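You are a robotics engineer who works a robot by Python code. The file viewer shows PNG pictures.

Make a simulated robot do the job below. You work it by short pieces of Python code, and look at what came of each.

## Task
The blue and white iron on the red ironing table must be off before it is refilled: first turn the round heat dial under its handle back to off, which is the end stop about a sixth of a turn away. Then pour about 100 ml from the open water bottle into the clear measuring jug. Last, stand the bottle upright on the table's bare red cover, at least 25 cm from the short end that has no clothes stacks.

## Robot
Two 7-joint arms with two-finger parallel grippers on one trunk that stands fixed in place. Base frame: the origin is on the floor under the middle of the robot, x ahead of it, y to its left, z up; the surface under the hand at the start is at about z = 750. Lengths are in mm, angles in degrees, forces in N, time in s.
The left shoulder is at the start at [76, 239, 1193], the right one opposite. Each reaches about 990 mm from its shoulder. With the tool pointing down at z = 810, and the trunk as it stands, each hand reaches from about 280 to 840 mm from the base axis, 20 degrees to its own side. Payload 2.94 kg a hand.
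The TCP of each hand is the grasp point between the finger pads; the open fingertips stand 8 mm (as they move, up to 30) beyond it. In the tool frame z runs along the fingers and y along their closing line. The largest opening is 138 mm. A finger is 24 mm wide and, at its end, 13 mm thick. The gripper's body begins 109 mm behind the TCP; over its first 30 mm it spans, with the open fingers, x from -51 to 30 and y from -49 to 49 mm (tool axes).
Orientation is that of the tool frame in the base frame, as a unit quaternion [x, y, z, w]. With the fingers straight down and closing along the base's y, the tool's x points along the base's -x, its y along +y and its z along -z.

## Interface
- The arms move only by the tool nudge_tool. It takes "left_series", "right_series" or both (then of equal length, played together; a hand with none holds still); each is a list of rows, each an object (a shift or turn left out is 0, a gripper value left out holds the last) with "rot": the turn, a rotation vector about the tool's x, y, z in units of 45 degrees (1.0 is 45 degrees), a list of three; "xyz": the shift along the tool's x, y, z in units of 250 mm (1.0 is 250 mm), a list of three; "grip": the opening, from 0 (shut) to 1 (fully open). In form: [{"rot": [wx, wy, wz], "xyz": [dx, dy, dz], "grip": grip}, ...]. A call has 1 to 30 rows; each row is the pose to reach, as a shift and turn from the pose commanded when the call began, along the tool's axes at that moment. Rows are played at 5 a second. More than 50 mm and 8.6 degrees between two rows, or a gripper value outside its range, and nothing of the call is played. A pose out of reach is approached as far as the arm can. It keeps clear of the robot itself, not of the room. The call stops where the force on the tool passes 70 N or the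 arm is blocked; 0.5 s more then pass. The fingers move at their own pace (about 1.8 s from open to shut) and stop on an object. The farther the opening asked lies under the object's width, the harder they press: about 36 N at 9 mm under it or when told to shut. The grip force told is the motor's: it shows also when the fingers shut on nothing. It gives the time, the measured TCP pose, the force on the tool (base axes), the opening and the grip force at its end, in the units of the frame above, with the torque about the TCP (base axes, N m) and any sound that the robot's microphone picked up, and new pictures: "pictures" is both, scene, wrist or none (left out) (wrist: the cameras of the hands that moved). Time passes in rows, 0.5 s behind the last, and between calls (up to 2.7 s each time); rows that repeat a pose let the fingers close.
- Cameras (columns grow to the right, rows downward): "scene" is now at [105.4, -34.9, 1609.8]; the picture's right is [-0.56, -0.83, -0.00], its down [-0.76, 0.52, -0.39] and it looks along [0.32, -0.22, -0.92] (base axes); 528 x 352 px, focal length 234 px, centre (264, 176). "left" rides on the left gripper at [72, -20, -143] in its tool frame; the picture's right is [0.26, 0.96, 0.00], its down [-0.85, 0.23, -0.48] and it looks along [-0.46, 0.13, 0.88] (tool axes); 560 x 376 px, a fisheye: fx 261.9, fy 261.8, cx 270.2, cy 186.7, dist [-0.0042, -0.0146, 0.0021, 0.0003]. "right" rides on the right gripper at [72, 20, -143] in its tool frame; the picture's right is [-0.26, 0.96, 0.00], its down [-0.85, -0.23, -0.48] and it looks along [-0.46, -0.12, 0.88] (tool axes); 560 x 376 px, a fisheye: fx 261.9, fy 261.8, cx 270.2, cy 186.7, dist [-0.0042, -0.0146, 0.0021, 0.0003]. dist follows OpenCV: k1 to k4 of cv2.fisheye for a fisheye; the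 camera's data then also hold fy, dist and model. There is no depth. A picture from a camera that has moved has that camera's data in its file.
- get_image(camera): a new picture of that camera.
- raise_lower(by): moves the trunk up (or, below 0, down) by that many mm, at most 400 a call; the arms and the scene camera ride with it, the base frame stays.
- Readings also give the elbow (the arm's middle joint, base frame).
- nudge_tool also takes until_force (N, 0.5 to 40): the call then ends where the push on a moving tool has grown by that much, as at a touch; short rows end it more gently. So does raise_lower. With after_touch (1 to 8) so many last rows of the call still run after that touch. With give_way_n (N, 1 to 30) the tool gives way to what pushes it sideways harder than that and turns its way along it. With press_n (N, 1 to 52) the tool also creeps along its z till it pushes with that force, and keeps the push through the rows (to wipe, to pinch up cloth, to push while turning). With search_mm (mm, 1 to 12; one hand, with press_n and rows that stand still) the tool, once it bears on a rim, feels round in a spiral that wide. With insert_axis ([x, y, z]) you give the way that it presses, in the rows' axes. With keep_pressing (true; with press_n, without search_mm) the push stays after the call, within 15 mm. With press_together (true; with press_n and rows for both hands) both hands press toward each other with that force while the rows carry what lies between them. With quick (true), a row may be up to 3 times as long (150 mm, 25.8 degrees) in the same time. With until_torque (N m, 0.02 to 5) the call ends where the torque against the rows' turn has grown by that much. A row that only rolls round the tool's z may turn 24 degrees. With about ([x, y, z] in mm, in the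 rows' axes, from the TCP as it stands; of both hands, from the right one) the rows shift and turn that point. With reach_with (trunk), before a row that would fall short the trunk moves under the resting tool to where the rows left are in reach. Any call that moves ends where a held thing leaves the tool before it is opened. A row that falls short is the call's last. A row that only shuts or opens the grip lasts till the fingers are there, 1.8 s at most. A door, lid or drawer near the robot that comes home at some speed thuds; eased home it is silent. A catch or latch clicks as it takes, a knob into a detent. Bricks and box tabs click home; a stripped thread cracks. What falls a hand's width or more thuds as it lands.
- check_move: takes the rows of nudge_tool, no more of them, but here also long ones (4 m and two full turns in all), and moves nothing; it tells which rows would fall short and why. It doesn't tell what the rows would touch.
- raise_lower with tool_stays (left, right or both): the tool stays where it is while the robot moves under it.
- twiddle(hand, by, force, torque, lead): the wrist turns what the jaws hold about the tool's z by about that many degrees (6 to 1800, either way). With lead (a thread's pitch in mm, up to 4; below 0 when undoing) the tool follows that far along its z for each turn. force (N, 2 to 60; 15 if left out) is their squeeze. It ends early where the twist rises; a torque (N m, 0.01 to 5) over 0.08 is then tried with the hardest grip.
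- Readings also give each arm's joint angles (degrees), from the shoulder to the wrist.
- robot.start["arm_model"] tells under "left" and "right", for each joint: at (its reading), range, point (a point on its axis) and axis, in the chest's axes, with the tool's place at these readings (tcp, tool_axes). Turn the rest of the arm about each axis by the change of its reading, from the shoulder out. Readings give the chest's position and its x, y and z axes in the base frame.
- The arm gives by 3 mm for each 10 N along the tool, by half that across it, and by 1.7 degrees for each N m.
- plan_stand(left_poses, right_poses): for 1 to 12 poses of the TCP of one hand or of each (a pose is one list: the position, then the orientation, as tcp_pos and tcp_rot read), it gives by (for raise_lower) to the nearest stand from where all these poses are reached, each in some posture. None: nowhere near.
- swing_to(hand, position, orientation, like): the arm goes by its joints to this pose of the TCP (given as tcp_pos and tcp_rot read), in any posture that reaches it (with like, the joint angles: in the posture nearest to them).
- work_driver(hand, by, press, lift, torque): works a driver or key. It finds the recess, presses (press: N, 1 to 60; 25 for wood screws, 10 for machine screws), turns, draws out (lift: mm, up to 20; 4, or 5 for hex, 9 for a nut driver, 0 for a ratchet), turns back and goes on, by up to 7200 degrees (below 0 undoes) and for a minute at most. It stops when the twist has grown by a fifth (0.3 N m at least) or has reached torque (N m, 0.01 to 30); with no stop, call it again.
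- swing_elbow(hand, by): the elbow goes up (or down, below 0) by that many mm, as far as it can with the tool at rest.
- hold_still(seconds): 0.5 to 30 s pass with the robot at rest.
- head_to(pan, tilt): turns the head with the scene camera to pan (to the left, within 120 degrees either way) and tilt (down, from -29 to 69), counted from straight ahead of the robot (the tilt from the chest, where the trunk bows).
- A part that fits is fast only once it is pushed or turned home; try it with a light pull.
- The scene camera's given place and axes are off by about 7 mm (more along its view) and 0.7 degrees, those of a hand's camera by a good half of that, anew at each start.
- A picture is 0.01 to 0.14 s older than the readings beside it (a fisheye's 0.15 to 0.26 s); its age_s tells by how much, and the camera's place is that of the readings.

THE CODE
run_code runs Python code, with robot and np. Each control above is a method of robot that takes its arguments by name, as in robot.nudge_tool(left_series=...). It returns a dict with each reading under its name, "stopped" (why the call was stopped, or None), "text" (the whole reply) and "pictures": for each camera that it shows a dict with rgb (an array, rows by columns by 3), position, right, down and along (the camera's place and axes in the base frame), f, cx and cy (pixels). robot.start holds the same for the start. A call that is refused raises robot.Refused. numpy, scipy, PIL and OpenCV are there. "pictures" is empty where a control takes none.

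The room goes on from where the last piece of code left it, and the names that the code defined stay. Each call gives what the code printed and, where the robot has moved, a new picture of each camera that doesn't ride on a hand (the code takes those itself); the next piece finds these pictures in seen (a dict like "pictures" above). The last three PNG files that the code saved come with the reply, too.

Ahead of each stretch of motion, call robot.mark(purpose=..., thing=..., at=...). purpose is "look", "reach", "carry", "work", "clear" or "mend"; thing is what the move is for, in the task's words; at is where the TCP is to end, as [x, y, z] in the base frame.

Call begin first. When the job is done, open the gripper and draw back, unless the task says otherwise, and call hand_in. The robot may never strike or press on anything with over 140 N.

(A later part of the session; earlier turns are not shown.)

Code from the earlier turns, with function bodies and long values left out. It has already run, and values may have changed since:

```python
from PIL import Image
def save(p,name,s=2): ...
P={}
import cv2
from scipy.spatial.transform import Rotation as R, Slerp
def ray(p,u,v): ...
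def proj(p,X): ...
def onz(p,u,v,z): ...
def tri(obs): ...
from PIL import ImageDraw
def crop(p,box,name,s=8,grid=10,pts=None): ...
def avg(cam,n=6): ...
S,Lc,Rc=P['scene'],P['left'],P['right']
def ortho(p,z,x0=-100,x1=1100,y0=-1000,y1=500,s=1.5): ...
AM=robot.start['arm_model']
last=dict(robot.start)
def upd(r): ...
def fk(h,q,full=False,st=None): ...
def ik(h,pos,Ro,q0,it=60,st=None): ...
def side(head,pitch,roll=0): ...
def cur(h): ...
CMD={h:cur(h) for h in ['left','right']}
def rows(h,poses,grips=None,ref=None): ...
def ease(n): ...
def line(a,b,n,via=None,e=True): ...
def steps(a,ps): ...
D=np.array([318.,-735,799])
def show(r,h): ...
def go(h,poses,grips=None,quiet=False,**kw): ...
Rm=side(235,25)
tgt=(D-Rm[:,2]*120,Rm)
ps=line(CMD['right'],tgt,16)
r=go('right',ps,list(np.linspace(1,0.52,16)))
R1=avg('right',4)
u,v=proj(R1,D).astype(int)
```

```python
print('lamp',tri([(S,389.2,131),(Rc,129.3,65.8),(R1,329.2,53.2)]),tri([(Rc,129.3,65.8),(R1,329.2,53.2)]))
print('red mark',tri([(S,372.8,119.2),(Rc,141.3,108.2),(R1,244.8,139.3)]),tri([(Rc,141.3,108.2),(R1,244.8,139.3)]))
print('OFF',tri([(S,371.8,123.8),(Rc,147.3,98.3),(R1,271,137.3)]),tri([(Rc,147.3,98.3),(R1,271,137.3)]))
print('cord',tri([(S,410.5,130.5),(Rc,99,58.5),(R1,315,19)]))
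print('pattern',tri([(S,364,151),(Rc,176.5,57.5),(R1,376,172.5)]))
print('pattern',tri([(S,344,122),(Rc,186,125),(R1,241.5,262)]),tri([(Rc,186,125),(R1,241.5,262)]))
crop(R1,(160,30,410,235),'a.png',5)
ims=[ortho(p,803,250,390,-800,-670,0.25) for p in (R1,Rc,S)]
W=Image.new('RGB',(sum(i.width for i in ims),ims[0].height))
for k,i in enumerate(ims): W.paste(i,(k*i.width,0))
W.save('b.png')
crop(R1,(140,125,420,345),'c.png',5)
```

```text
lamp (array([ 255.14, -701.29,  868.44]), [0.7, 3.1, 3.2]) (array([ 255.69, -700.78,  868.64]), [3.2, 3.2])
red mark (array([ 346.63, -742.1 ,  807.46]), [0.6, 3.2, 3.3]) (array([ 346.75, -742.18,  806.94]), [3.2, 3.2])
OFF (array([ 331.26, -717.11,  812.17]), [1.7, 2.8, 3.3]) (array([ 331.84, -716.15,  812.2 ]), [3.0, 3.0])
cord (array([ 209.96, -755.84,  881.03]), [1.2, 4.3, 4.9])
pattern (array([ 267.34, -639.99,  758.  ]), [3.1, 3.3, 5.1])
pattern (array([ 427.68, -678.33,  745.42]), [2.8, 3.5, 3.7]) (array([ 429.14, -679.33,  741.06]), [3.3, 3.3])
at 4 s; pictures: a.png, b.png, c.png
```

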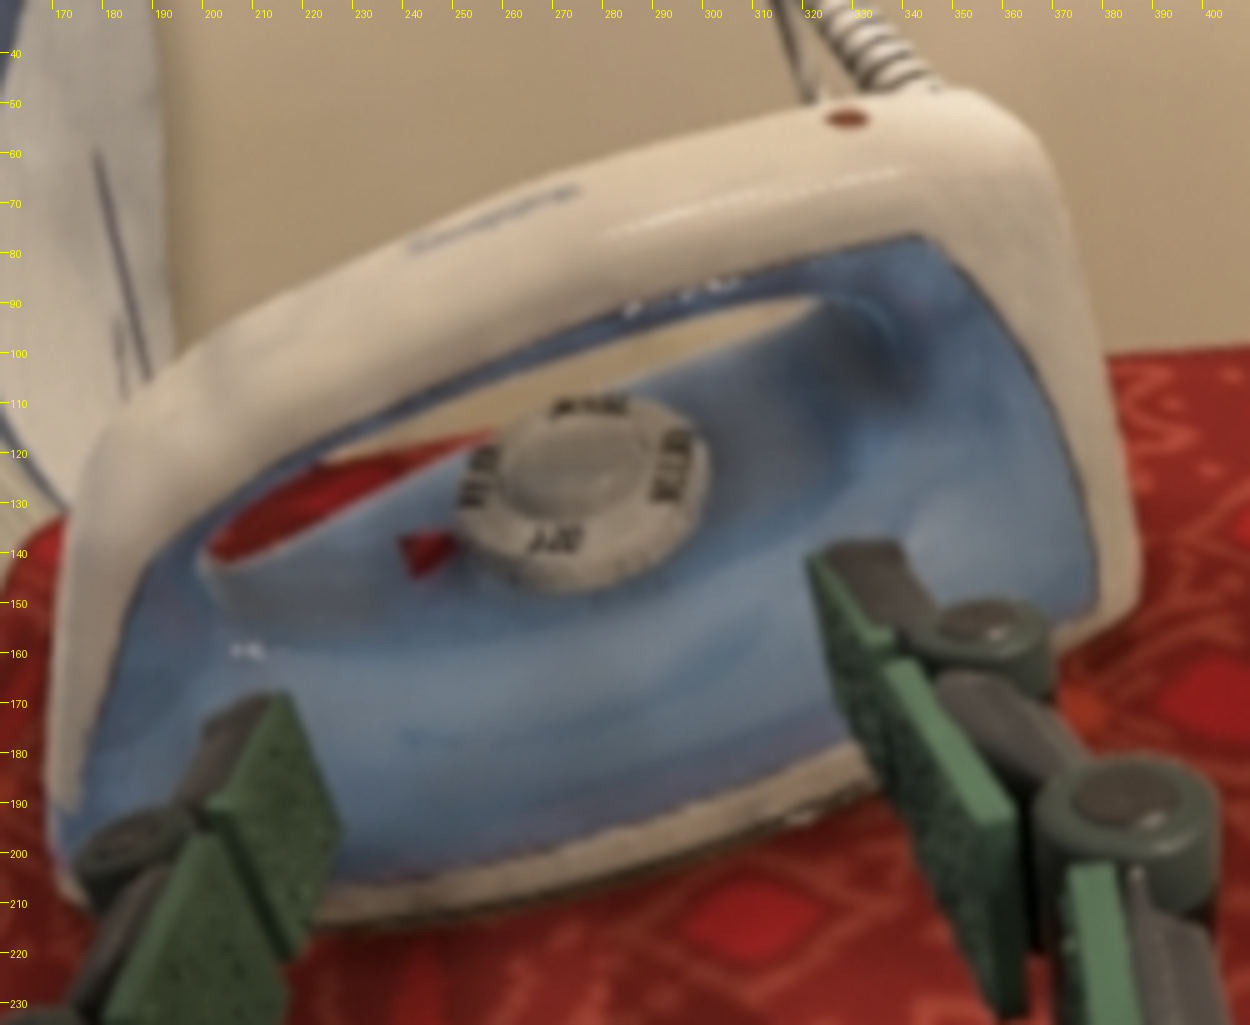

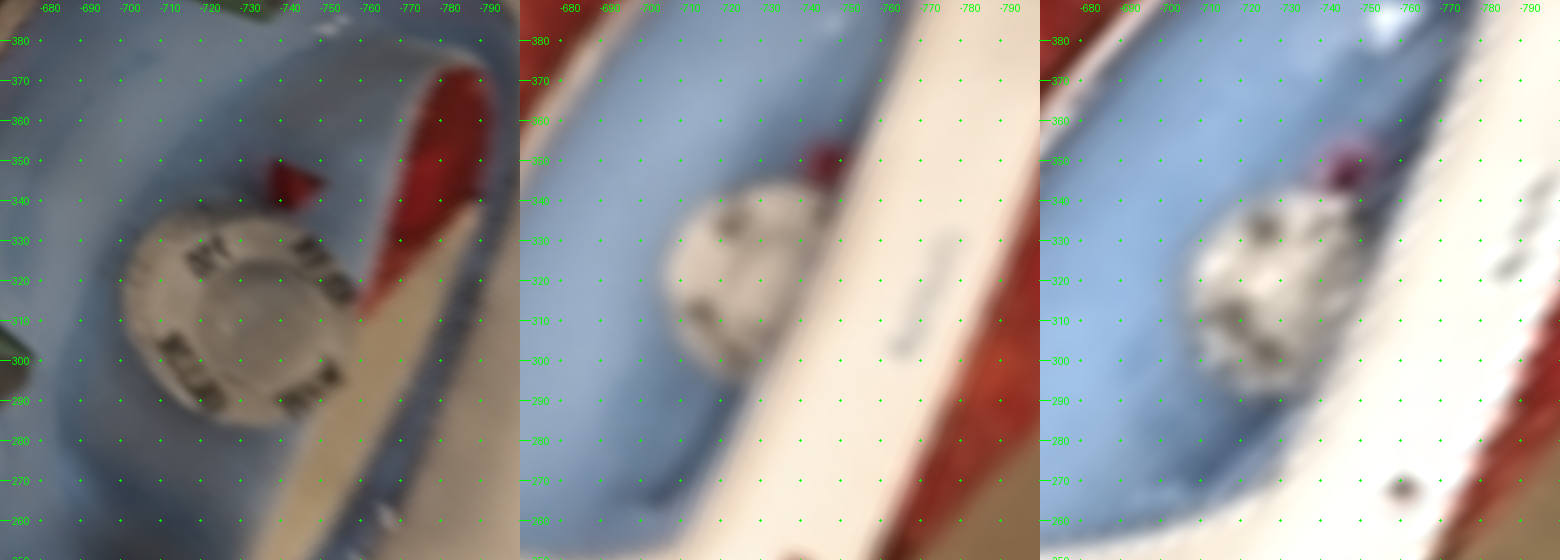

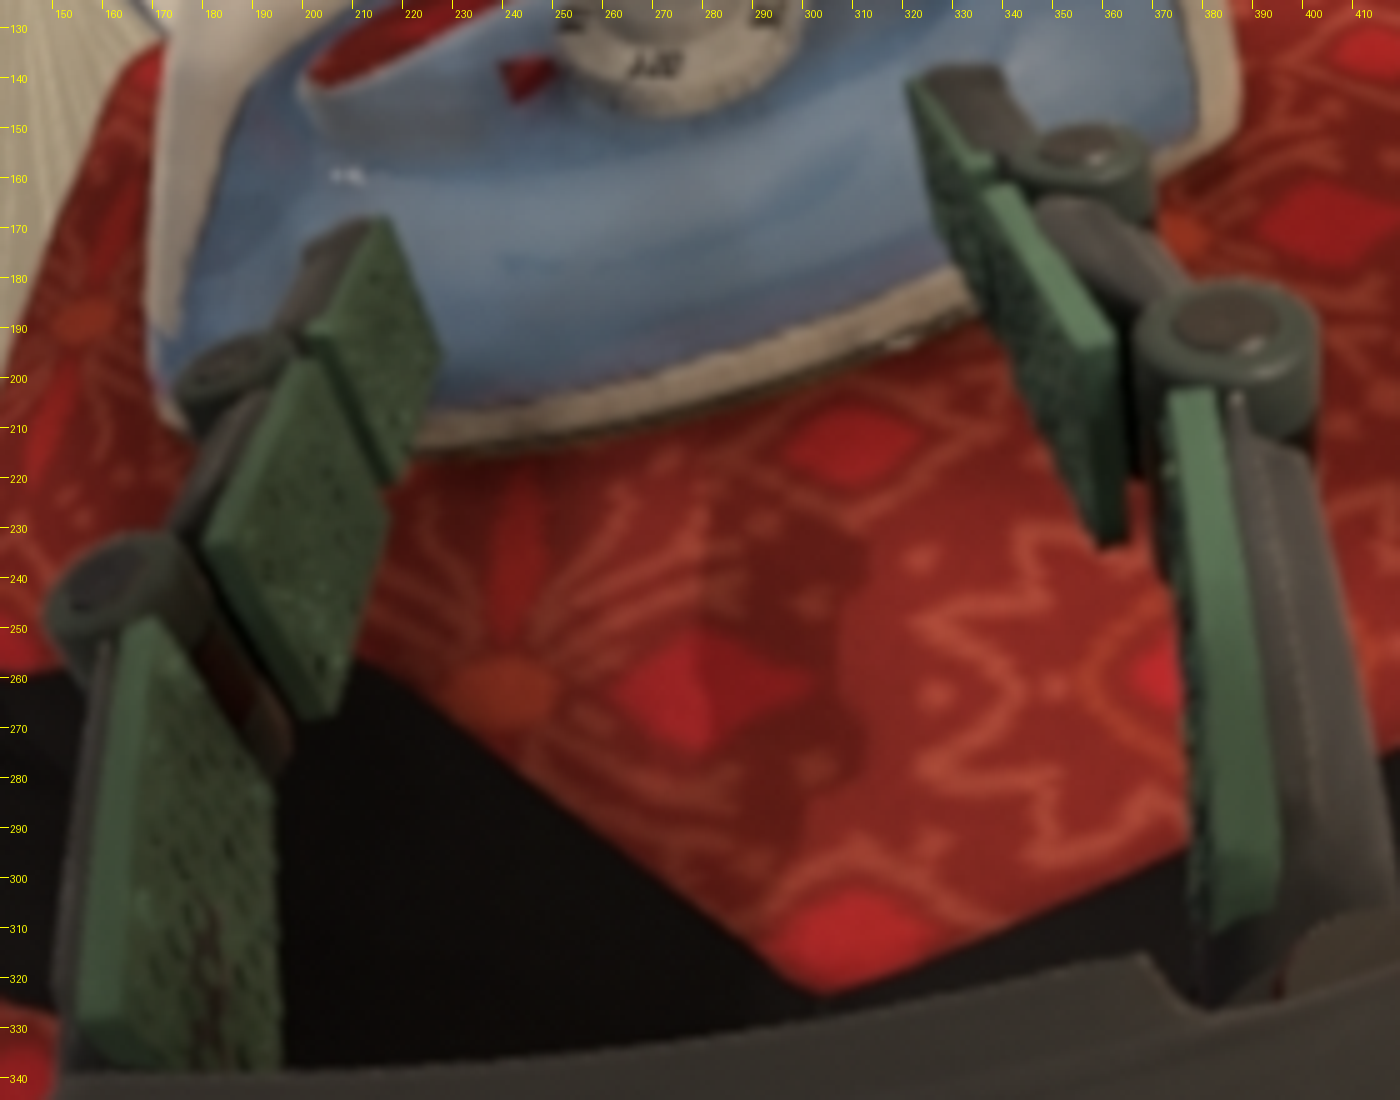

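```python
from scipy.optimize import least_squares
def corr(p,x):
    # x: shift (camera axes, mm), rotation (camera axes, deg)
    q=dict(p); M=np.stack([p['right'],p['down'],p['along']],1)
    q['position']=np.array(p['position'])+M@x[:3]
    M2=M@R.from_rotvec(x[3:6],degrees=True).as_matrix()
    q['right'],q['down'],q['along']=M2.T
    return q
def orth(p,z,x0,x1,y0,y1,s):
    xs=np.arange(x1,x0,-s); ys=np.arange(y1,y0,-s)
    X,Y=np.meshgrid(xs,ys,indexing='ij')
    uv=proj(p,np.stack([X,Y,np.full(X.shape,float(z))],-1)).astype(np.float32)
    return cv2.remap(np.asarray(p['rgb']),uv[...,0],uv[...,1],cv2.INTER_CUBIC).astype(np.float32)
def redm(im): return (im[...,0]>1.45*im[...,1])&(im[...,0]>1.6*im[...,2])&(im[...,0]>55)
def feat(im,sg=2.):
    f=np.log(im[...,1]+8)-np.log(im[...,0]+8)*0.6
    return cv2.GaussianBlur(f,(0,0),sg)-cv2.GaussianBlur(f,(0,0),9)
def match(pa,pb,z=750,hw=22,sr=16,step=22,thr=0.75):
    x0,x1,y0,y1=-100,1100,-1000,200
    A=orth(pa,z,x0,x1,y0,y1,1.);B=orth(pb,z,x0,x1,y0,y1,1.)
    ma,mb=redm(A),redm(B); fa,fb=feat(A),feat(B); out=[]
    for i in range(hw+sr,A.shape[0]-hw-sr,step):
        for j in range(hw+sr,A.shape[1]-hw-sr,step):
            if ma[i-hw-3:i+hw+4,j-hw-3:j+hw+4].mean()<0.99 or not mb[i,j]: continue
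            c=cv2.matchTemplate(fb[i-hw-sr:i+hw+sr+1,j-hw-sr:j+hw+sr+1],fa[i-hw:i+hw+1,j-hw:j+hw+1],cv2.TM_CCOEFF_NORMED)
            a,b=np.unravel_index(c.argmax(),c.shape)
            if c[a,b]<thr or a in(0,2*sr) or b in (0,2*sr): continue
            ii,jj=i+a-sr,j+b-sr
            if mb[ii-hw:ii+hw+1,jj-hw:jj+hw+1].mean()<0.99: continue
            da=0.5*(c[a-1,b]-c[a+1,b])/(c[a-1,b]-2*c[a,b]+c[a+1,b]); db=0.5*(c[a,b-1]-c[a,b+1])/(c[a,b-1]-2*c[a,b]+c[a,b+1])
            out.append((proj(pa,[x1-i,y1-j,z]),proj(pb,[x1-ii-da,y1-jj-db,z])))
    return out
V={'S':('scene',S),'Lc':('left',Lc),'Rc':('right',Rc),'R1':('right',R1)}
M={}
for a,b in [('Rc','R1'),('S','Rc'),('S','R1'),('S','Lc'),('Rc','Lc')]:
    M[a,b]=match(V[a][1],V[b][1],sr=24); 
    d=np.array([onz(V[b][1],*m[1],750)-onz(V[a][1],*m[0],750) for m in M[a,b]])
    print(a,b,len(M[a,b]),d.mean(0) if len(d) else '',d.std(0) if len(d) else '')
crop(Rc,(80,180,200,320),'a.png',7); crop(Rc,(365,125,495,265),'b.png',7)
```

```text
Rc R1 31 [-3.34  7.7   0.  ] [0.69 0.59 0.  ]
S Rc 137 [ 5.8  3.  -0. ] [2.99 2.58 0.  ]
S R1 26 [-0.91  8.18 -0.  ] [1.34 0.92 0.  ]
S Lc 135 [ 2.26 -7.81 -0.  ] [1.51 3.23 0.  ]
Rc Lc 85 [ -4.46 -14.01   0.  ] [0.46 0.42 0.  ]
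at 4 s; pictures: a.png, b.png
```

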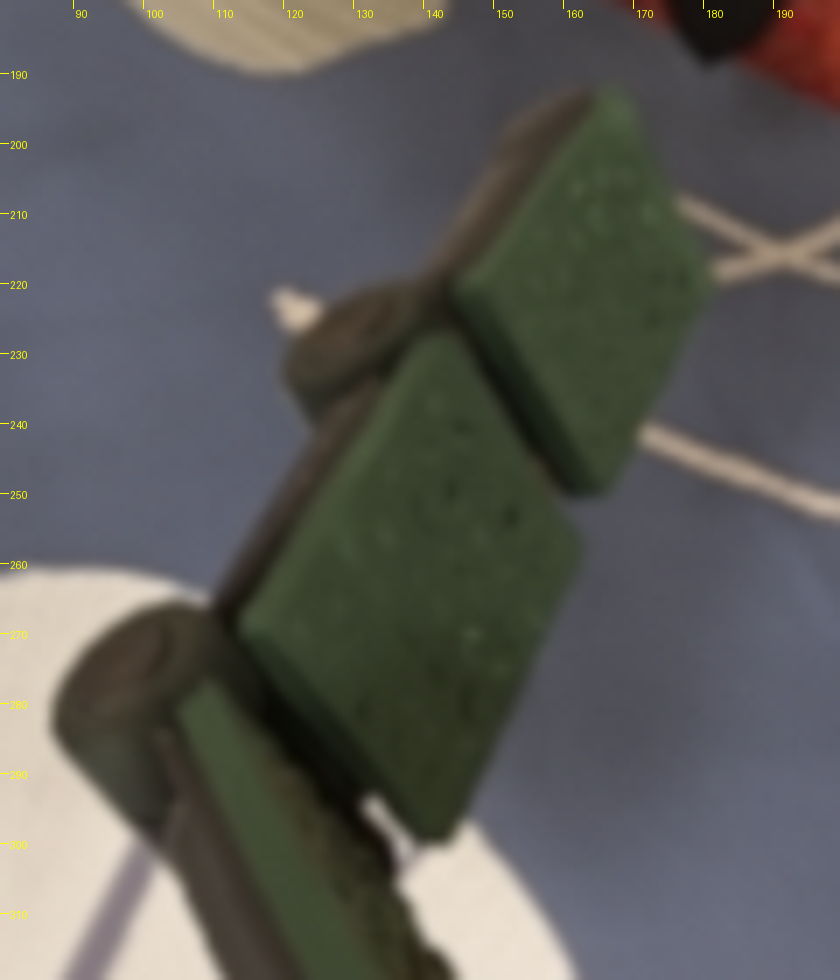

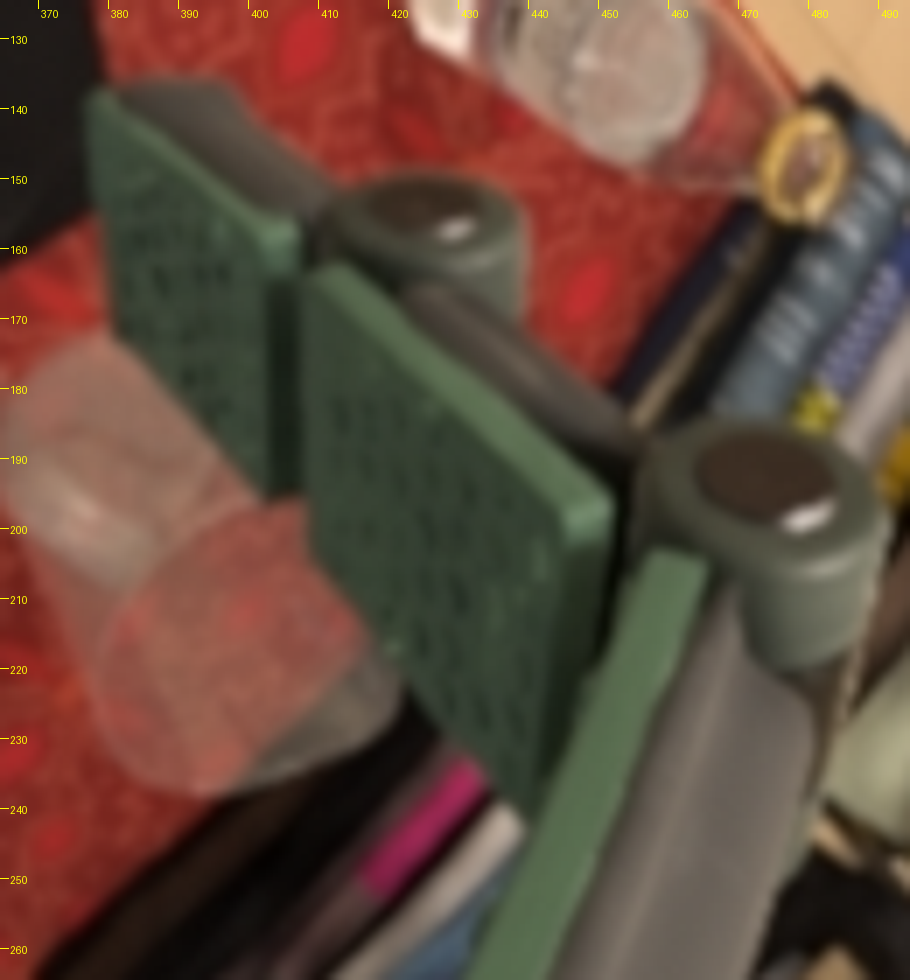

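```python
T0={h:(np.array(robot.start[h+'_tcp_pos']),R.from_quat(robot.start[h+'_tcp_rot']).as_matrix()) for h in ['left','right']}
T1=cur('right')
def intool(p,T):
    q=dict(p); q['position']=T[1].T@(np.array(p['position'])-T[0])
    for k in['right','down','along']: q[k]=T[1].T@np.array(p[k])
    return q
Rt=intool(Rc,T0['right']); Rt1=intool(R1,T1); print(Rt['position'],Rt['along'],Rt1['position'],Rt1['along'])
FO=[(0,137.8,[(-1,1,0,168.5,192),(-1,-1,0,182,219.5),(-1,1,1,147.5,221),(-1,-1,1,166,250.5),(-1,1,2,117,269.5),(-1,-1,2,143.5,301),(1,1,0,376.5,138),(1,-1,0,380.3,171.5),(1,1,1,402,159),(1,-1,1,402,197),(1,1,2,445,199.5),(1,-1,2,439,244)]),
    (1,72.1,[(-1,1,0,216.5,167.5),(-1,-1,0,228,195.5),(-1,1,2,184,233),(-1,-1,2,206,268),(-1,-1,1,219.5,222),(1,1,0,320.7,140),(1,-1,0,326.5,170),(1,1,2,354.5,194),(1,-1,2,359,235)])]
extra=[[('S',389.2,131),('Rc',129.3,65.8),('R1',329.2,53.2)],[('S',372.8,119.2),('Rc',141.3,108.2),('R1',244.8,139.3)],[('S',371.8,123.8),('Rc',147.3,98.3),('R1',271,137.3)],[('S',195.7,141.7),('Lc',257,29.8),('Rc',479.2,148.3)]]
idx={'scene':0,'left':6,'right':12}
def res(x,parts=False):
    C={k:corr(p,x[idx[c]:idx[c]+6]) for k,(c,p) in V.items()}
    o=[]
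    for (a,b),ms in M.items():
        ms=ms[::max(1,len(ms)//30)]
        o.append(np.array([(onz(C[a],*m[0],x[18])-onz(C[b],*m[1],x[18]))[:2] for m in ms]).ravel()/1.5)
    for e in extra:
        X,_=tri([(C[k],u,v) for k,u,v in e]); o.append(np.array([proj(C[k],X)-[u,v] for k,u,v in e]).ravel()/0.5)
    ct=corr(Rt,x[12:18])
    for k,w,ob in FO:
        o.append(np.array([proj(ct,[sx*x[23],sy*(w/2+x[24]),x[19+k]-[0,x[21],x[22]][j]])-[u,v] for sy,sx,j,u,v in ob]).ravel()/0.8)
    o.append(x[:18]/np.r_[4,4,7,.5,.5,.5,[2.5]*3,[.3]*3,[2.5]*3,[.3]*3]); o.append(np.array([(x[18]-750)/5,(x[19]-8)/1,x[24]/0.5]))
    return o if parts else np.concatenate(o)
x0=np.r_[np.zeros(18),750,8,25,25,55,12,0]
sol=least_squares(res,x0,loss='soft_l1'); X_=sol.x
print(X_[:18].reshape(3,6),X_[18:]); print([round(float(np.sqrt((o**2).mean())),2) for o in res(X_,True)])
print(np.sqrt(np.diag(np.linalg.inv(sol.jac.T@sol.jac))))
def C(c,p): return corr(p,X_[idx[c]:idx[c]+6])
CC={k:C(c,p) for k,(c,p) in V.items()}
for e in extra: print(tri([(CC[k],u,v) for k,u,v in e]))
```

```text
[  72.46   17.94 -143.2 ] [-0.46 -0.12  0.88] [  73.02   19.8  -143.22] [-0.46 -0.12  0.88]
[[-3.59  2.7   1.59  0.08  0.14  0.15]
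 [ 1.24 -0.8   7.8   0.21  0.17  0.45]
 [ 1.44 -2.11  6.02  0.41 -0.38  0.33]] [750.14   9.6   29.41  34.21  74.75  11.61   1.78]
[0.25, 0.26, 0.21, 0.15, 0.2, 0.35, 0.33, 0.23, 0.22, 0.86, 1.35, 1.2, 2.25]
[2.68 1.68 1.47 0.1  0.14 0.09 1.7  1.97 1.88 0.16 0.15 0.11 0.36 0.6  0.76 0.09 0.11 0.09 1.09 1.07 1.24 0.65 0.73 0.17 0.55]
(array([ 253.25, -700.13,  867.  ]), [0.1, 0.4, 0.3])
(array([ 343.62, -738.07,  810.53]), [0.6, 0.7, 0.2])
(array([ 328.64, -714.4 ,  813.86]), [0.4, 0.2, 0.2])
(array([562.85, -72.36, 948.92]), [0.3, 0.2, 0.5])
at 4 s; pictures: none, as the robot has not moved
```

```python
def res2(x,wf=1,parts=False):
    o=res(x,True)
    o[-2]=x[:18]/np.r_[4,4,8,.5,.5,.5,2.5,2.5,5,[.3]*3,2.5,2.5,5,[.3]*3]
    o[-1]=np.array([(x[18]-750)/5,(x[19]-8)/1,x[24]/3]); o[-3]=o[-3]*wf;o[-4]=o[-4]*wf
    return o if parts else np.concatenate(o)
for wf in [0.02,1]:
    sol=least_squares(res2,X_,loss='soft_l1',args=(wf,)); x=sol.x
    print(wf,x[:18].reshape(3,6),x[18:],[round(float(np.sqrt((o**2).mean())),2) for o in res2(x,wf,True)])
    cc={k:corr(p,x[idx[c]:idx[c]+6]) for k,(c,p) in V.items()}
    for e in extra: print(tri([(cc[k],u,v) for k,u,v in e]))
print(res2(x,1,True)[-4].reshape(-1,2).T,res2(x,1,True)[-3].reshape(-1,2).T)
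X_=x; CC={k:C(c,p) for k,(c,p) in V.items()}
ims=[ortho(CC[k],813,250,390,-790,-660,0.25) for k in ('R1','Rc','S')]
W=Image.new('RGB',(sum(i.width for i in ims),ims[0].height))
for k,i in enumerate(ims): W.paste(i,(k*i.width,0))
W.save('b.png')
```

```text
0.02 [[-0.55  3.26  2.78  0.19  0.07  0.07]
 [ 0.16 -2.63  6.37  0.17  0.18  0.33]
 [ 0.52 -4.25  5.42  0.17 -0.39  0.24]] [752.23   8.01  29.07  31.73  72.46  11.91   0.58] [0.17, 0.22, 0.2, 0.15, 0.17, 0.18, 0.28, 0.32, 0.08, 0.08, 0.08, 0.83, 0.28]
(array([ 253.53, -700.82,  868.43]), [0.2, 0.3, 0.2])
(array([ 343.83, -738.59,  812.19]), [0.5, 0.6, 0.1])
(array([ 328.83, -714.95,  815.56]), [0.4, 0.2, 0.3])
(array([561.2 , -74.29, 949.81]), [0.2, 0.1, 0.1])
1 [[-3.4   2.83  1.66  0.09  0.14  0.15]
 [ 1.36 -0.98  7.92  0.22  0.14  0.43]
 [ 1.45 -2.49  5.79  0.37 -0.39  0.32]] [750.49  10.23  30.18  34.3   75.04  11.68   2.16] [0.23, 0.25, 0.2, 0.14, 0.19, 0.29, 0.31, 0.24, 0.18, 0.88, 1.31, 0.89, 1.36]
(array([ 253.16, -700.13,  867.3 ]), [0.1, 0.4, 0.2])
(array([ 343.52, -738.09,  810.83]), [0.6, 0.7, 0.2])
(array([ 328.53, -714.41,  814.17]), [0.4, 0.2, 0.2])
(array([562.65, -72.52, 949.02]), [0.3, 0.1, 0.4])
[[-1.94 -1.34  0.41 -0.03  1.13  0.26  2.    1.42 -0.    1.42 -0.74 -0.65]
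 [-0.4  -0.4  -0.6   0.22  0.5   0.92 -0.28 -0.7  -0.43  0.21  0.18  0.22]] [[-1.04 -1.54  2.98  0.43 -0.69  1.91  2.39 -1.52 -1.3 ]
 [-0.26 -0.62 -0.05 -0.24 -0.14 -0.59 -0.07  0.89  1.68]]
at 4 s; pictures: b.png
```

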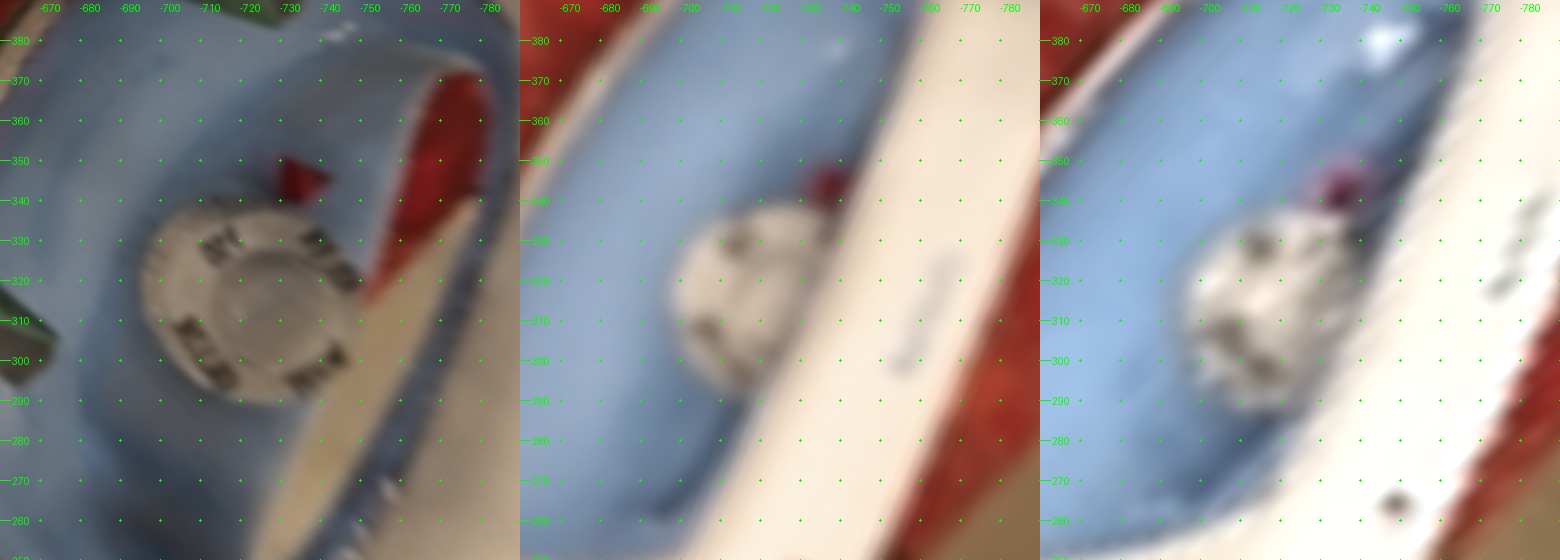

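```python
c1=CC['R1']
print('handle text',tri([(c1,258,72.5),(CC['Rc'],128,98.7),(CC['S'],383,116.3)]))
for nm,u,v in [('OFF',271,137.3),('NYLON',255.7,125),('WOOL',277.5,110.8),('COTTON',294,122.8)]: print(nm,onz(c1,u,v,814.5))
Dc=np.array([314.3,-725.2,814.5]); ax=np.array([np.cos(np.radians(-22.7)),np.sin(np.radians(-22.7)),0]); sd=np.cross([0,0,1],ax)
def onpl(p,u,v,P0,n):
    o,d=ray(p,u,v); return o+d*((P0-o)@n)/(d@n)
def iron(X): return np.array([(X-Dc)@ax,(X-Dc)@sd,X[2]])
for u,v in [(200,140),(222,122),(245,112),(268,103),(290,95),(310,90),(323,89),(337,97),(343,105)]:
    print((u,v),[iron(onpl(c1,u,v,Dc+sd*s,sd)) for s in (0,10,15)])
print('handle white edge');
for u,v in [(230,112),(268,94),(300,84),(343,77)]: print([iron(onpl(c1,u,v,Dc+sd*s,sd)) for s in (15,17)])
for u,v in [(122.5,95),(138.5,95)]: print(iron(onz(CC['Rc'],u,v,858)))
a=np.radians(np.arange(0,360,8))
def circ(c,r): return np.array(c)+r*np.stack([np.cos(a),np.sin(a),0*a],1)
pts=np.r_[proj(c1,circ(Dc,23)),proj(c1,circ(Dc-[0,0,8],24))]
crop(c1,(230,90,320,165),'a.png',12,pts=pts)
im=np.asarray(c1['rgb']).astype(float); im=np.clip((im-30)*2.0,0,255); q=dict(c1); q['rgb']=im
crop(q,(185,70,360,185),'b.png',8)
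```

```text
handle text (array([ 313.51, -725.7 ,  871.73]), [0.3, 0.2, 0.4])
OFF [ 328.96 -713.9   814.5 ]
NYLON [ 325.77 -740.52  814.5 ]
WOOL [ 298.59 -737.64  814.5 ]
COTTON [ 302.8 -709.9  814.5]
(200, 140) [array([ 69.38,  -0.  , 832.56]), array([ 67.33,  10.  , 839.75]), array([ 66.31,  15.  , 843.34])]
(222, 122) [array([ 44.  ,   0.  , 840.46]), array([ 43.26,  10.  , 847.23]), array([ 42.89,  15.  , 850.62])]
(245, 112) [array([ 21.81,   0.  , 840.35]), array([ 22.21,  10.  , 847.13]), array([ 22.41,  15.  , 850.52])]
(268, 103) [array([ -0.22,  -0.  , 839.75]), array([  1.32,  10.  , 846.56]), array([  2.08,  15.  , 849.97])]
(290, 95) [array([-21.65,   0.  , 839.02]), array([-19.02,  10.  , 845.87]), array([-17.7,  15. , 849.3])]
(310, 90) [array([-41.47,  -0.  , 836.33]), array([-37.81,  10.  , 843.32]), array([-35.99,  15.  , 846.82])]
(323, 89) [array([-54.62,   0.  , 832.24]), array([-50.29,  10.  , 839.44]), array([-48.13,  15.  , 843.04])]
(337, 97) [array([-68.58,   0.  , 817.12]), array([-63.53,  10.  , 825.09]), array([-61.01,  15.  , 829.08])]
(343, 105) [array([-74.67,  -0.  , 804.41]), array([-69.31,  10.  , 813.04]), array([-66.63,  15.  , 817.36])]
handle white edge
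[array([ 33.56,  15.  , 856.42]), array([ 33.52,  17.  , 857.71])]
[array([ -0.17,  15.  , 858.24]), array([  0.16,  17.  , 859.51])]
[array([-28.31,  15.  , 856.15]), array([-27.66,  17.  , 857.44])]
[array([-69.15,  15.  , 848.18]), array([-68.05,  17.  , 849.56])]
[ -5.51 -22.21 858.  ]
[ -5.55  16.63 858.  ]
at 4 s; pictures: a.png, b.png
```

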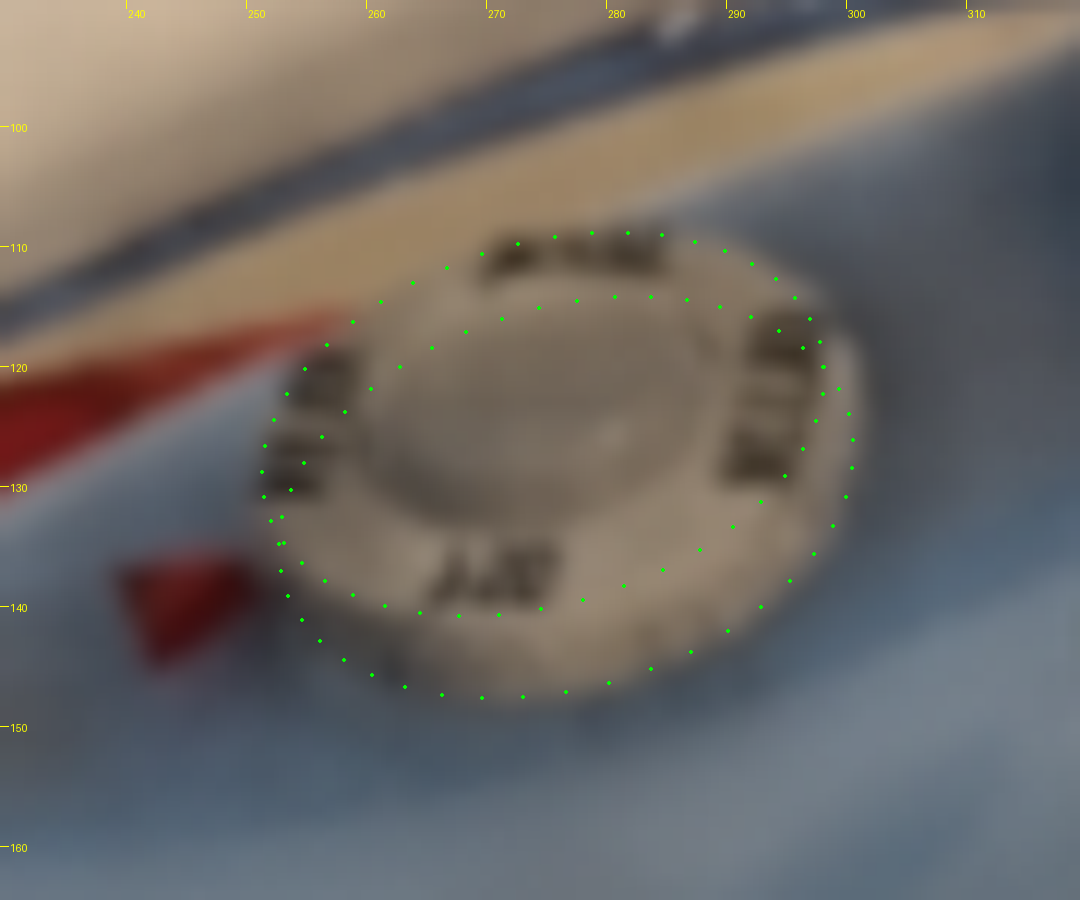

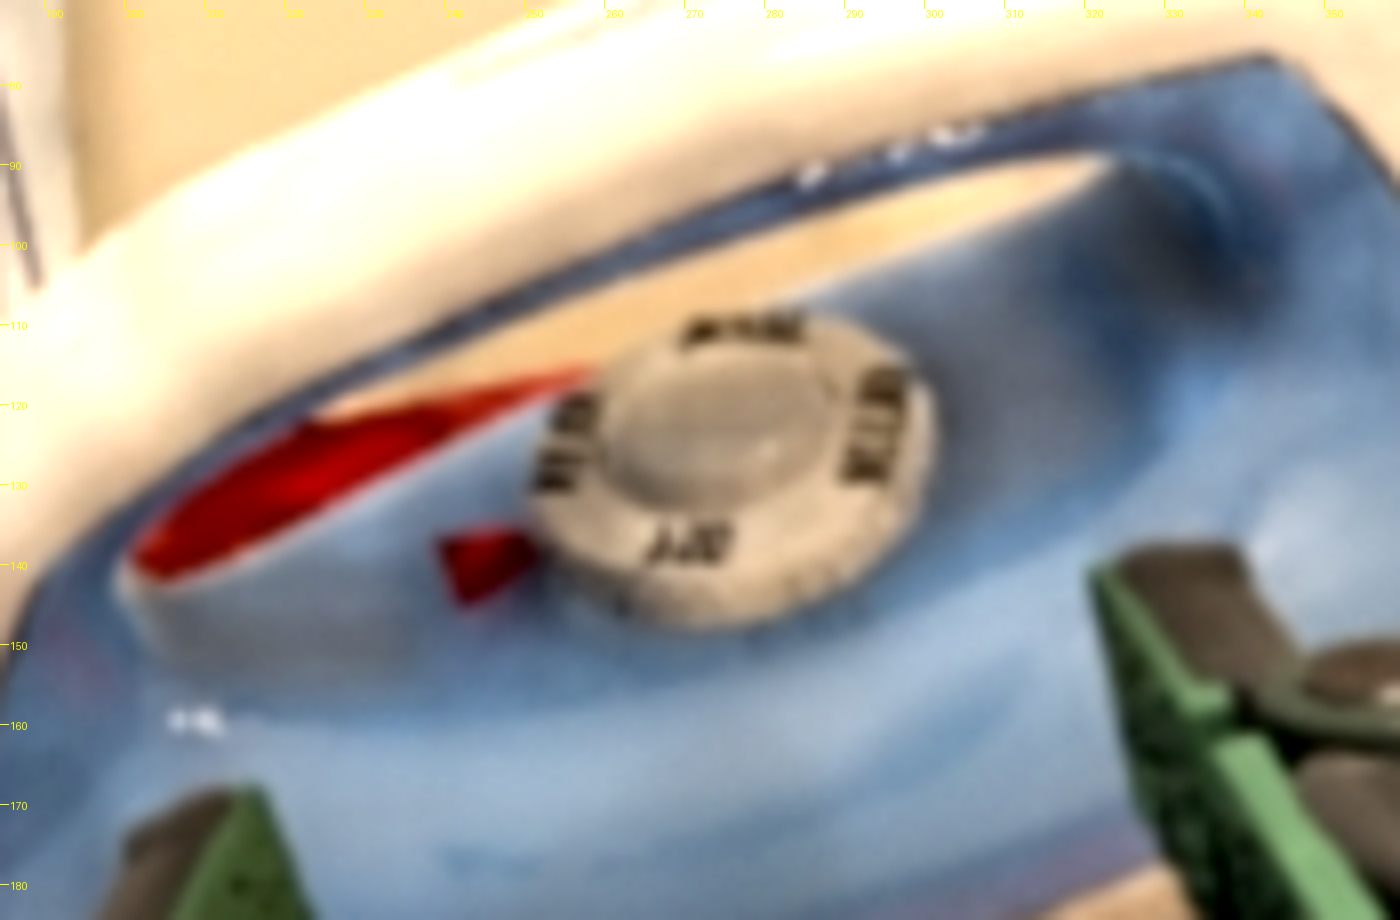

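```python
Dc=np.array([314.0,-725.4,814.5])
ct=C('right',Rt1)
for nm,u,v in [('prox+',385,189),('prox+ outer',402,190),('dist+',356,153),('dist+ outer',369,156),('tip outer',339,138),('tip inner',320.7,140),('prox-',160,243),('dist-',184,198),('tip- in',216.5,167.5),('p2 -',184,233),('p2 +',354.5,194)]:
    print(nm,onpl(ct,u,v,np.array([12.,0,0]),np.array([1.,0,0])))
# blue/white border at the heel and the nose
curveRc=np.array([(140.5,75),(141.3,64),(143.5,60.8),(148,57.8),(155,55),(163,53.9),(169.5,54)])
def curve_tri(pa,u,v,pb,cv):
    t=np.linspace(0,len(cv)-1,200); q=np.stack([np.interp(t,np.arange(len(cv)),cv[:,k]) for k in (0,1)],1)
    o,d=ray(pa,u,v);best=None
    for a_,b_ in q:
        o2,d2=ray(pb,a_,b_); n=np.cross(d,d2); e=abs((o2-o)@n)/np.linalg.norm(n)
        if best is None or e<best[0]: best=(e,a_,b_)
    return iron(tri([(pa,u,v),(pb,best[1],best[2])])[0]),round(best[0],1)
for u,v in [(343,76.5),(353,84),(364,98),(373,120),(378,142)]: print(curve_tri(c1,u,v,CC['Rc'],curveRc))
curveF=np.array([(139,115),(139.5,127),(141,133),(145,138),(149,143)])
for u,v in [(205,129),(190,141),(184,155),(179,175),(175,192)]: print(curve_tri(c1,u,v,CC['Rc'],curveF))
def dialpose(hd,pitch=12,zl=809.,back=0,s=7,tip=31):
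    Rm=side(hd,pitch)
    # point on the finger's lower edge, s mm behind the tip, lies on the dial's axis
    c=np.array([Dc[0],Dc[1],zl+s*np.sin(np.radians(pitch))])
    return (c-Rm@np.array([-12,0,tip-s])-Rm[:,2]*back,Rm)
for hd in [262,270,275]:
  for pt in [12]:
    ps=line(CMD['right'],dialpose(hd,pt,back=55),8)+[dialpose(hd,pt)]+[dialpose(h_,pt) for h_ in np.linspace(hd,hd-63,6)[1:]]
    q=last['right_joint angles']
    for i,p in enumerate(ps):
        q,e=ik('right',*p,q)
        if i in(7,8,13): print(hd,pt,i,q,round(e,4),fk('right',q,True)[2][3],fk('right',q,True)[2][5])
    print(robot.check_move(right_series=rows('right',ps))['text'])
```

```text
prox+ [ 12.    53.95 -46.66]
prox+ outer [ 12.    60.23 -50.7 ]
dist+ [12.   53.62 -4.23]
dist+ outer [ 12.    58.76 -11.98]
tip outer [12.   50.95 25.58]
tip inner [12.   39.11 30.17]
prox- [ 12.   -50.33 -48.39]
dist- [ 12.   -50.14  -6.06]
tip- in [ 12.   -35.63  30.01]
p2 - [ 12.   -38.03 -44.  ]
p2 + [ 12.    40.76 -44.43]
(array([-67.59,  17.88, 850.4 ]), np.float64(0.0))
(array([-75.53,  20.89, 841.26]), np.float64(0.1))
(array([-81.95,  28.48, 827.83]), np.float64(0.1))
(array([-86.03,  37.81, 806.2 ]), np.float64(0.2))
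(array([-86.64,  47.23, 784.3 ]), np.float64(0.1))
(array([ 58.48,  13.46, 850.06]), np.float64(0.0))
(array([ 74.87,  13.21, 845.38]), np.float64(0.1))
(array([ 86.95,  11.29, 833.13]), np.float64(0.0))
(array([103.63,   8.65, 812.03]), np.float64(0.0))
(array([120.13,   6.21, 791.41]), np.float64(0.0))
262 12 7 [  72.21   80.8  -128.24  125.25   42.48 -114.85    0.61] 0.0 [ 250.48 -577.8  1183.46] [ 359.39 -402.46  892.07]
262 12 8 [  70.87   83.97 -131.06  119.57   36.93 -107.54   -2.98] 0.0 [ 230.42 -587.5  1189.  ] [ 351.9  -455.74  880.64]
262 12 13 [  66.64   63.84 -113.86   57.15   95.92 -115.    -18.17] 0.0 [ 319.68 -523.16 1109.82] [ 571.48 -636.72  880.64]
every row is in reach
270 12 7 [  70.7    82.96 -132.91  129.3    30.83 -115.      0.4 ] 0.0 [ 234.54 -585.73 1184.93] [ 314.   -399.3   892.07]
270 12 8 [  70.12   85.95 -135.36  122.47   26.02 -106.72   -3.05] 0.0 [ 216.64 -593.29 1192.72] [ 314.   -453.09  880.64]
270 12 13 [  68.56   67.91 -114.35   69.86   90.58 -112.98  -13.88] 0.0 [ 308.42 -536.8  1131.68] [ 556.63 -601.75  880.64]
every row is in reach
275 12 7 [  69.43   84.4  -135.91  131.     22.86 -114.89   -0.14] 0.0 [ 223.31 -590.78 1185.76] [ 285.58 -400.53  892.07]
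275 12 8 [  69.4    87.26 -137.96  123.61   18.83 -106.03   -3.3 ] 0.0 [ 207.18 -596.9  1194.91] [ 290.27 -454.13  880.64]
275 12 13 [  69.56   69.91 -115.14   76.61   87.09 -111.9   -11.83] 0.0 [ 302.02 -543.18 1142.18] [ 544.93 -581.08  880.64]
every row is in reach
at 4 s; pictures: scene
```

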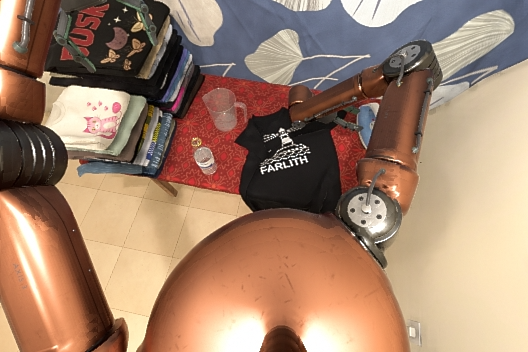

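```python
tgt=dialpose(267,8,back=68,s=6)
ps=line(CMD['right'],tgt,8); print(tgt[0],steps(CMD['right'],ps))
robot.mark(purpose='reach',thing='heat dial of the iron',at=[float(v) for v in dialpose(267,8,s=6)[0]])
r=go('right',ps,[58/138]*8)
R2=avg('right',4); T2=cur('right'); save(R2,'a.png',2)
c2=C('right',R2); print(intool(R2,T2)['position'])
u,v=proj(c2,Dc).astype(int)
pts=np.r_[proj(c2,circ(Dc,23)),proj(c2,circ(Dc-[0,0,8],24))]
q=dict(c2); q['rgb']=np.clip((np.asarray(c2['rgb']).astype(float)-15)*1.6,0,255)
crop(q,(u-120,v-80,u+130,v+90),'b.png',6,pts=pts)
```

```text
[ 318.73 -635.1   834.66] (np.float64(11.818599014985963), np.float64(6.633396164085267))
stopped None t 6.1 pos [317.3, -634.6, 833.3] F [-0.7, 0.0, 0.6] T [-0.03, 0.0, 0.0] w 57.9 gf 0.1 q [79.2, 73.4, -142.7, 127.5, 44.1, -115.1, 10.3] elb [291.6, -548.1, 1181.8]
[  74.21   19.73 -143.24]
at 6 s; pictures: scene, a.png, b.png
```

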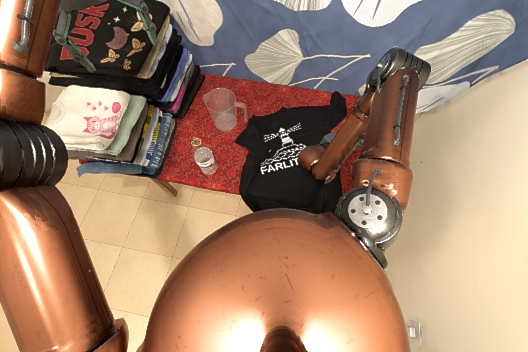

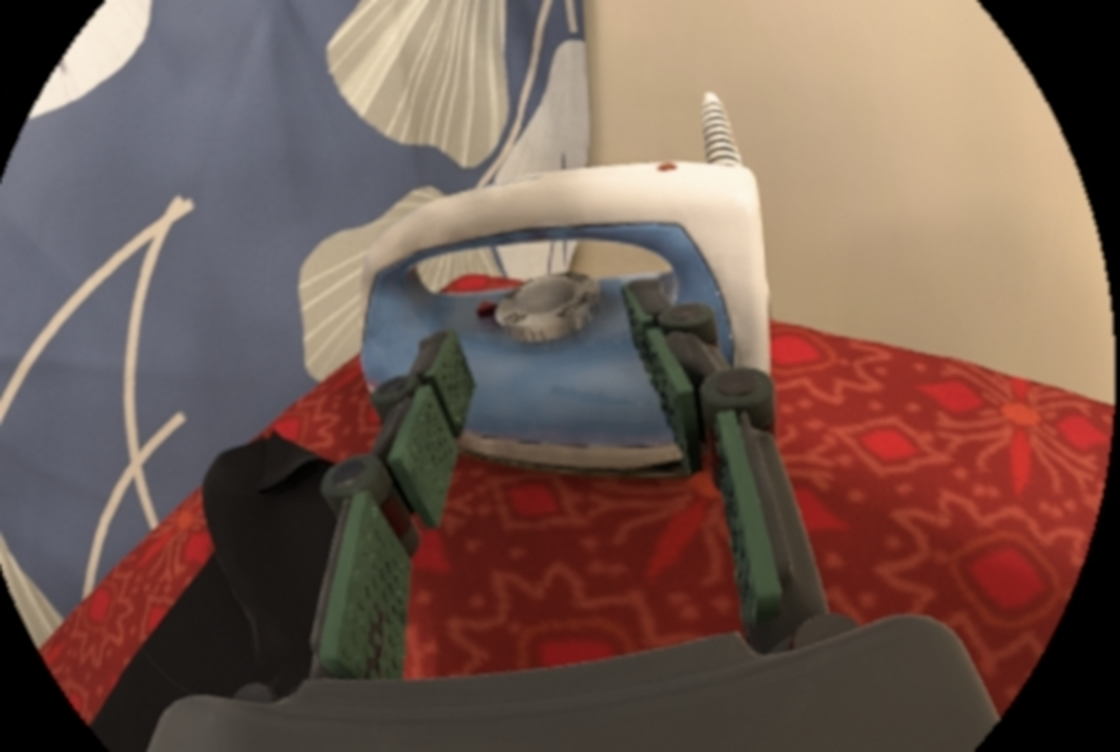

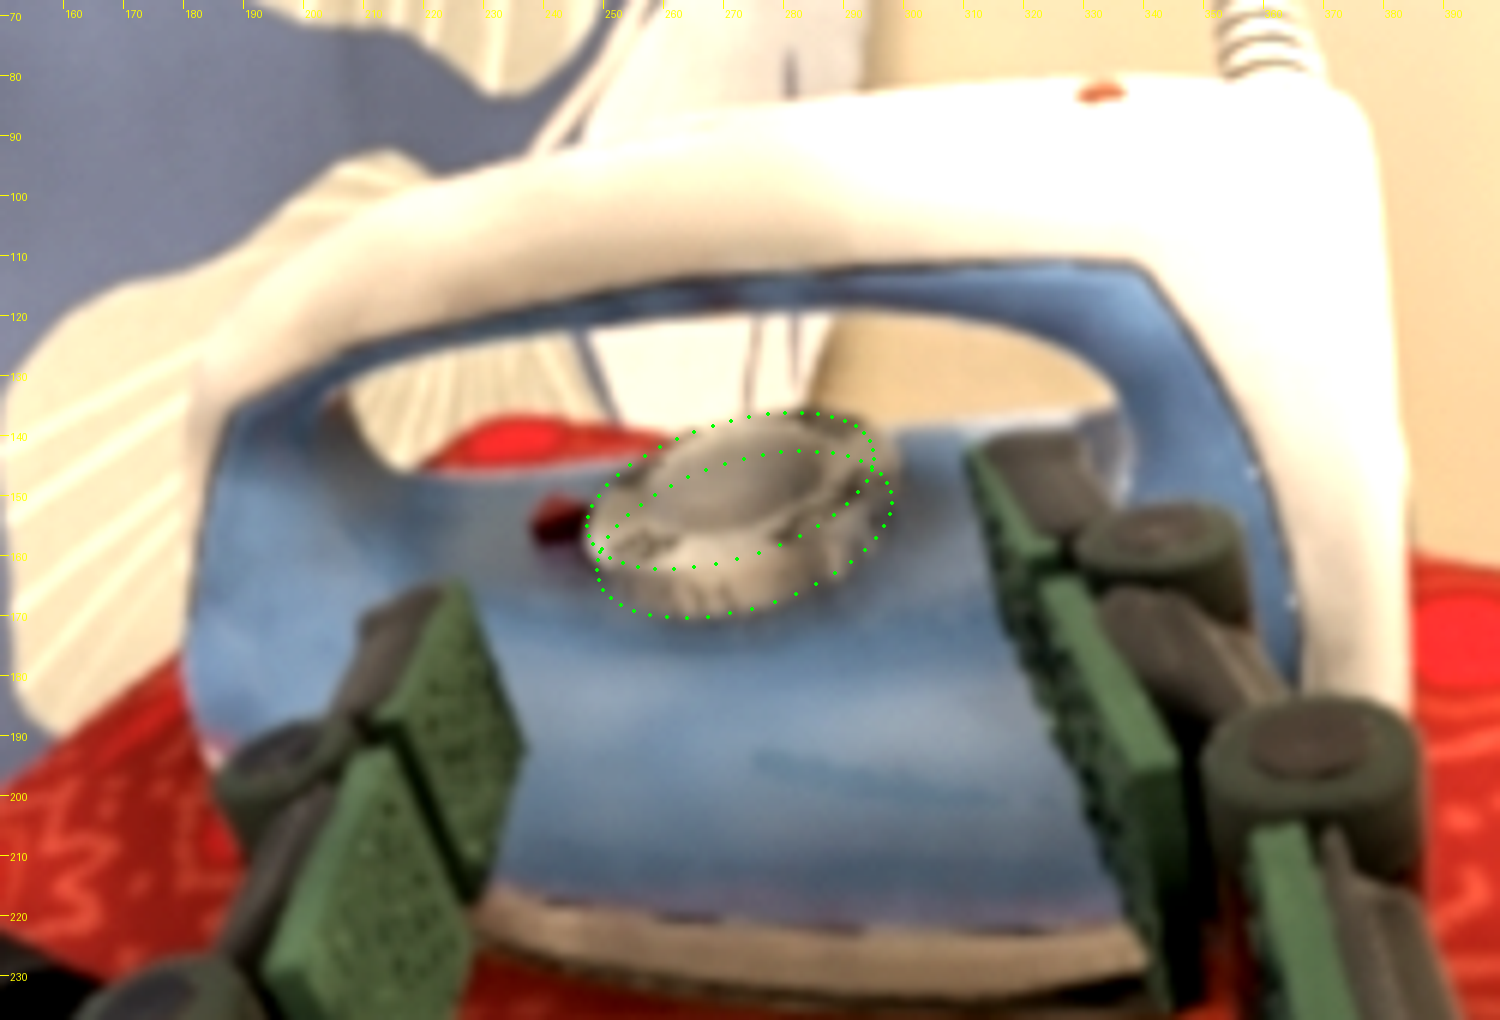

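```python
for u,v in [(203,135),(210,129),(225,124.5),(250,121),(280,119),(300,118.7),(315,121),(326,125),(333,130),(337,137),(338.5,145)]:
    print((u,v),[iron(onpl(c2,u,v,Dc+sd*s,sd)) for s in (0,8,15)])
print(tri([(c1,329.2,53.2),(c2,333,82.8)]),tri([(c1,244.8,139.3),(c2,242.5,153)]),tri([(c1,271,137.3),(c2,257.5,158)]))
ct2=intool(c2,CMD['right']); print(ct2['position'],ct2['along'],intool(R2,CMD['right'])['position'])
for nm,u,v,x in [('tip+ top',310.3,143,12),('tip- top',226.3,164,12),('tip- bot',237.3,192,-12),('tip+ bot',317,172.5,-12),('p2+ top',338.5,195,12),('p2- top',198.5,229,12),('dist+',342,155,12.5),('prox+',368,191,12.5),('dist-',194,194.5,12.5)]:
    print(nm,onpl(ct2,u,v,np.array([x,0.,0]),np.array([1.,0,0])))
print('dial in tool',CMD['right'][1].T@(Dc-CMD['right'][0]))
for hd,w in [(267,58),(267,48),(262,58),(205,48),(200,48)]:
    p,Rm=dialpose(hd,8,s=6)
    print(hd,w,[iron(p+Rm@np.array([13,sy*(w/2+16),z])) for sy in(1,-1) for z in(-4,-46.5)])
```

```text
(203, 135) [array([ 67.77,  -0.  , 838.01]), array([ 61.16,   8.  , 841.56]), array([ 55.38,  15.  , 844.67])]
(210, 129) [array([ 56.57,   0.  , 843.2 ]), array([ 50.41,   8.  , 846.54]), array([ 45.03,  15.  , 849.46])]
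(225, 124.5) [array([ 38.09,  -0.  , 845.2 ]), array([ 32.69,   8.  , 848.46]), array([ 27.97,  15.  , 851.31])]
(250, 121) [array([ 11.63,   0.  , 844.75]), array([  7.31,   8.  , 848.02]), array([  3.53,  15.  , 850.89])]
(280, 119) [array([-16.58,   0.  , 842.73]), array([-19.75,   8.  , 846.09]), array([-22.52,  15.  , 849.03])]
(300, 118.7) [array([-34.02,   0.  , 840.83]), array([-36.48,   8.  , 844.27]), array([-38.63,  15.  , 847.28])]
(315, 121) [array([-46.27,  -0.  , 837.32]), array([-48.23,   8.  , 840.9 ]), array([-49.94,  15.  , 844.03])]
(326, 125) [array([-54.82,   0.  , 832.75]), array([-56.43,   8.  , 836.52]), array([-57.84,  15.  , 839.81])]
(333, 130) [array([-59.95,   0.  , 827.6 ]), array([-61.34,   8.  , 831.58]), array([-62.57,  15.  , 835.06])]
(337, 137) [array([-62.35,  -0.  , 820.71]), array([-63.65,   8.  , 824.97]), array([-64.79,  15.  , 828.7 ])]
(338.5, 145) [array([-62.56,  -0.  , 812.83]), array([-63.85,   8.  , 817.41]), array([-64.98,  15.  , 821.42])]
(array([ 252.36, -700.48,  867.41]), [0.7, 0.7]) (array([ 343.14, -738.11,  811.38]), [0.6, 0.6]) (array([ 327.94, -715.47,  813.5 ]), [0.5, 0.5])
[  71.95   22.6  -137.12] [-0.45 -0.13  0.88] [  72.89   21.36 -143.4 ]
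tip+ top [12.   32.66 27.33]
tip- top [ 12.   -26.71  28.9 ]
tip- bot [-12.   -26.94  30.45]
tip+ bot [-12.    32.91  30.36]
p2+ top [ 12.    35.44 -43.02]
p2- top [ 12.   -28.63 -44.58]
dist+ [12.5  46.56 -4.83]
prox+ [ 12.5   47.74 -46.38]
dist- [ 12.5  -41.08  -8.02]
dial in tool [-7.38 -0.   92.35]
267 58 [array([-50.87,   8.59, 838.63]), array([-65.06,  48.22, 844.54]), array([ 33.86,  38.93, 838.63]), array([ 19.67,  78.55, 844.54])]
267 48 [array([-46.17,  10.28, 838.63]), array([-60.35,  49.9 , 844.54]), array([ 29.15,  37.25, 838.63]), array([ 14.96,  76.87, 844.54])]
262 58 [array([-49.93,  12.99, 838.63]), array([-60.61,  53.7 , 844.54]), array([ 37.12,  35.83, 838.63]), array([ 26.44,  76.54, 844.54])]
205 48 [array([-12.6 ,  45.59, 838.63]), array([ 15.73,  76.72, 844.54]), array([ 46.57,  -8.25, 838.63]), array([ 74.9 ,  22.88, 844.54])]
200 48 [array([ -8.58,  46.51, 838.63]), array([ 22.35,  75.05, 844.54]), array([ 45.67, -12.28, 838.63]), array([ 76.6 ,  16.26, 844.54])]
at 6 s; pictures: none, as the robot has not moved
```

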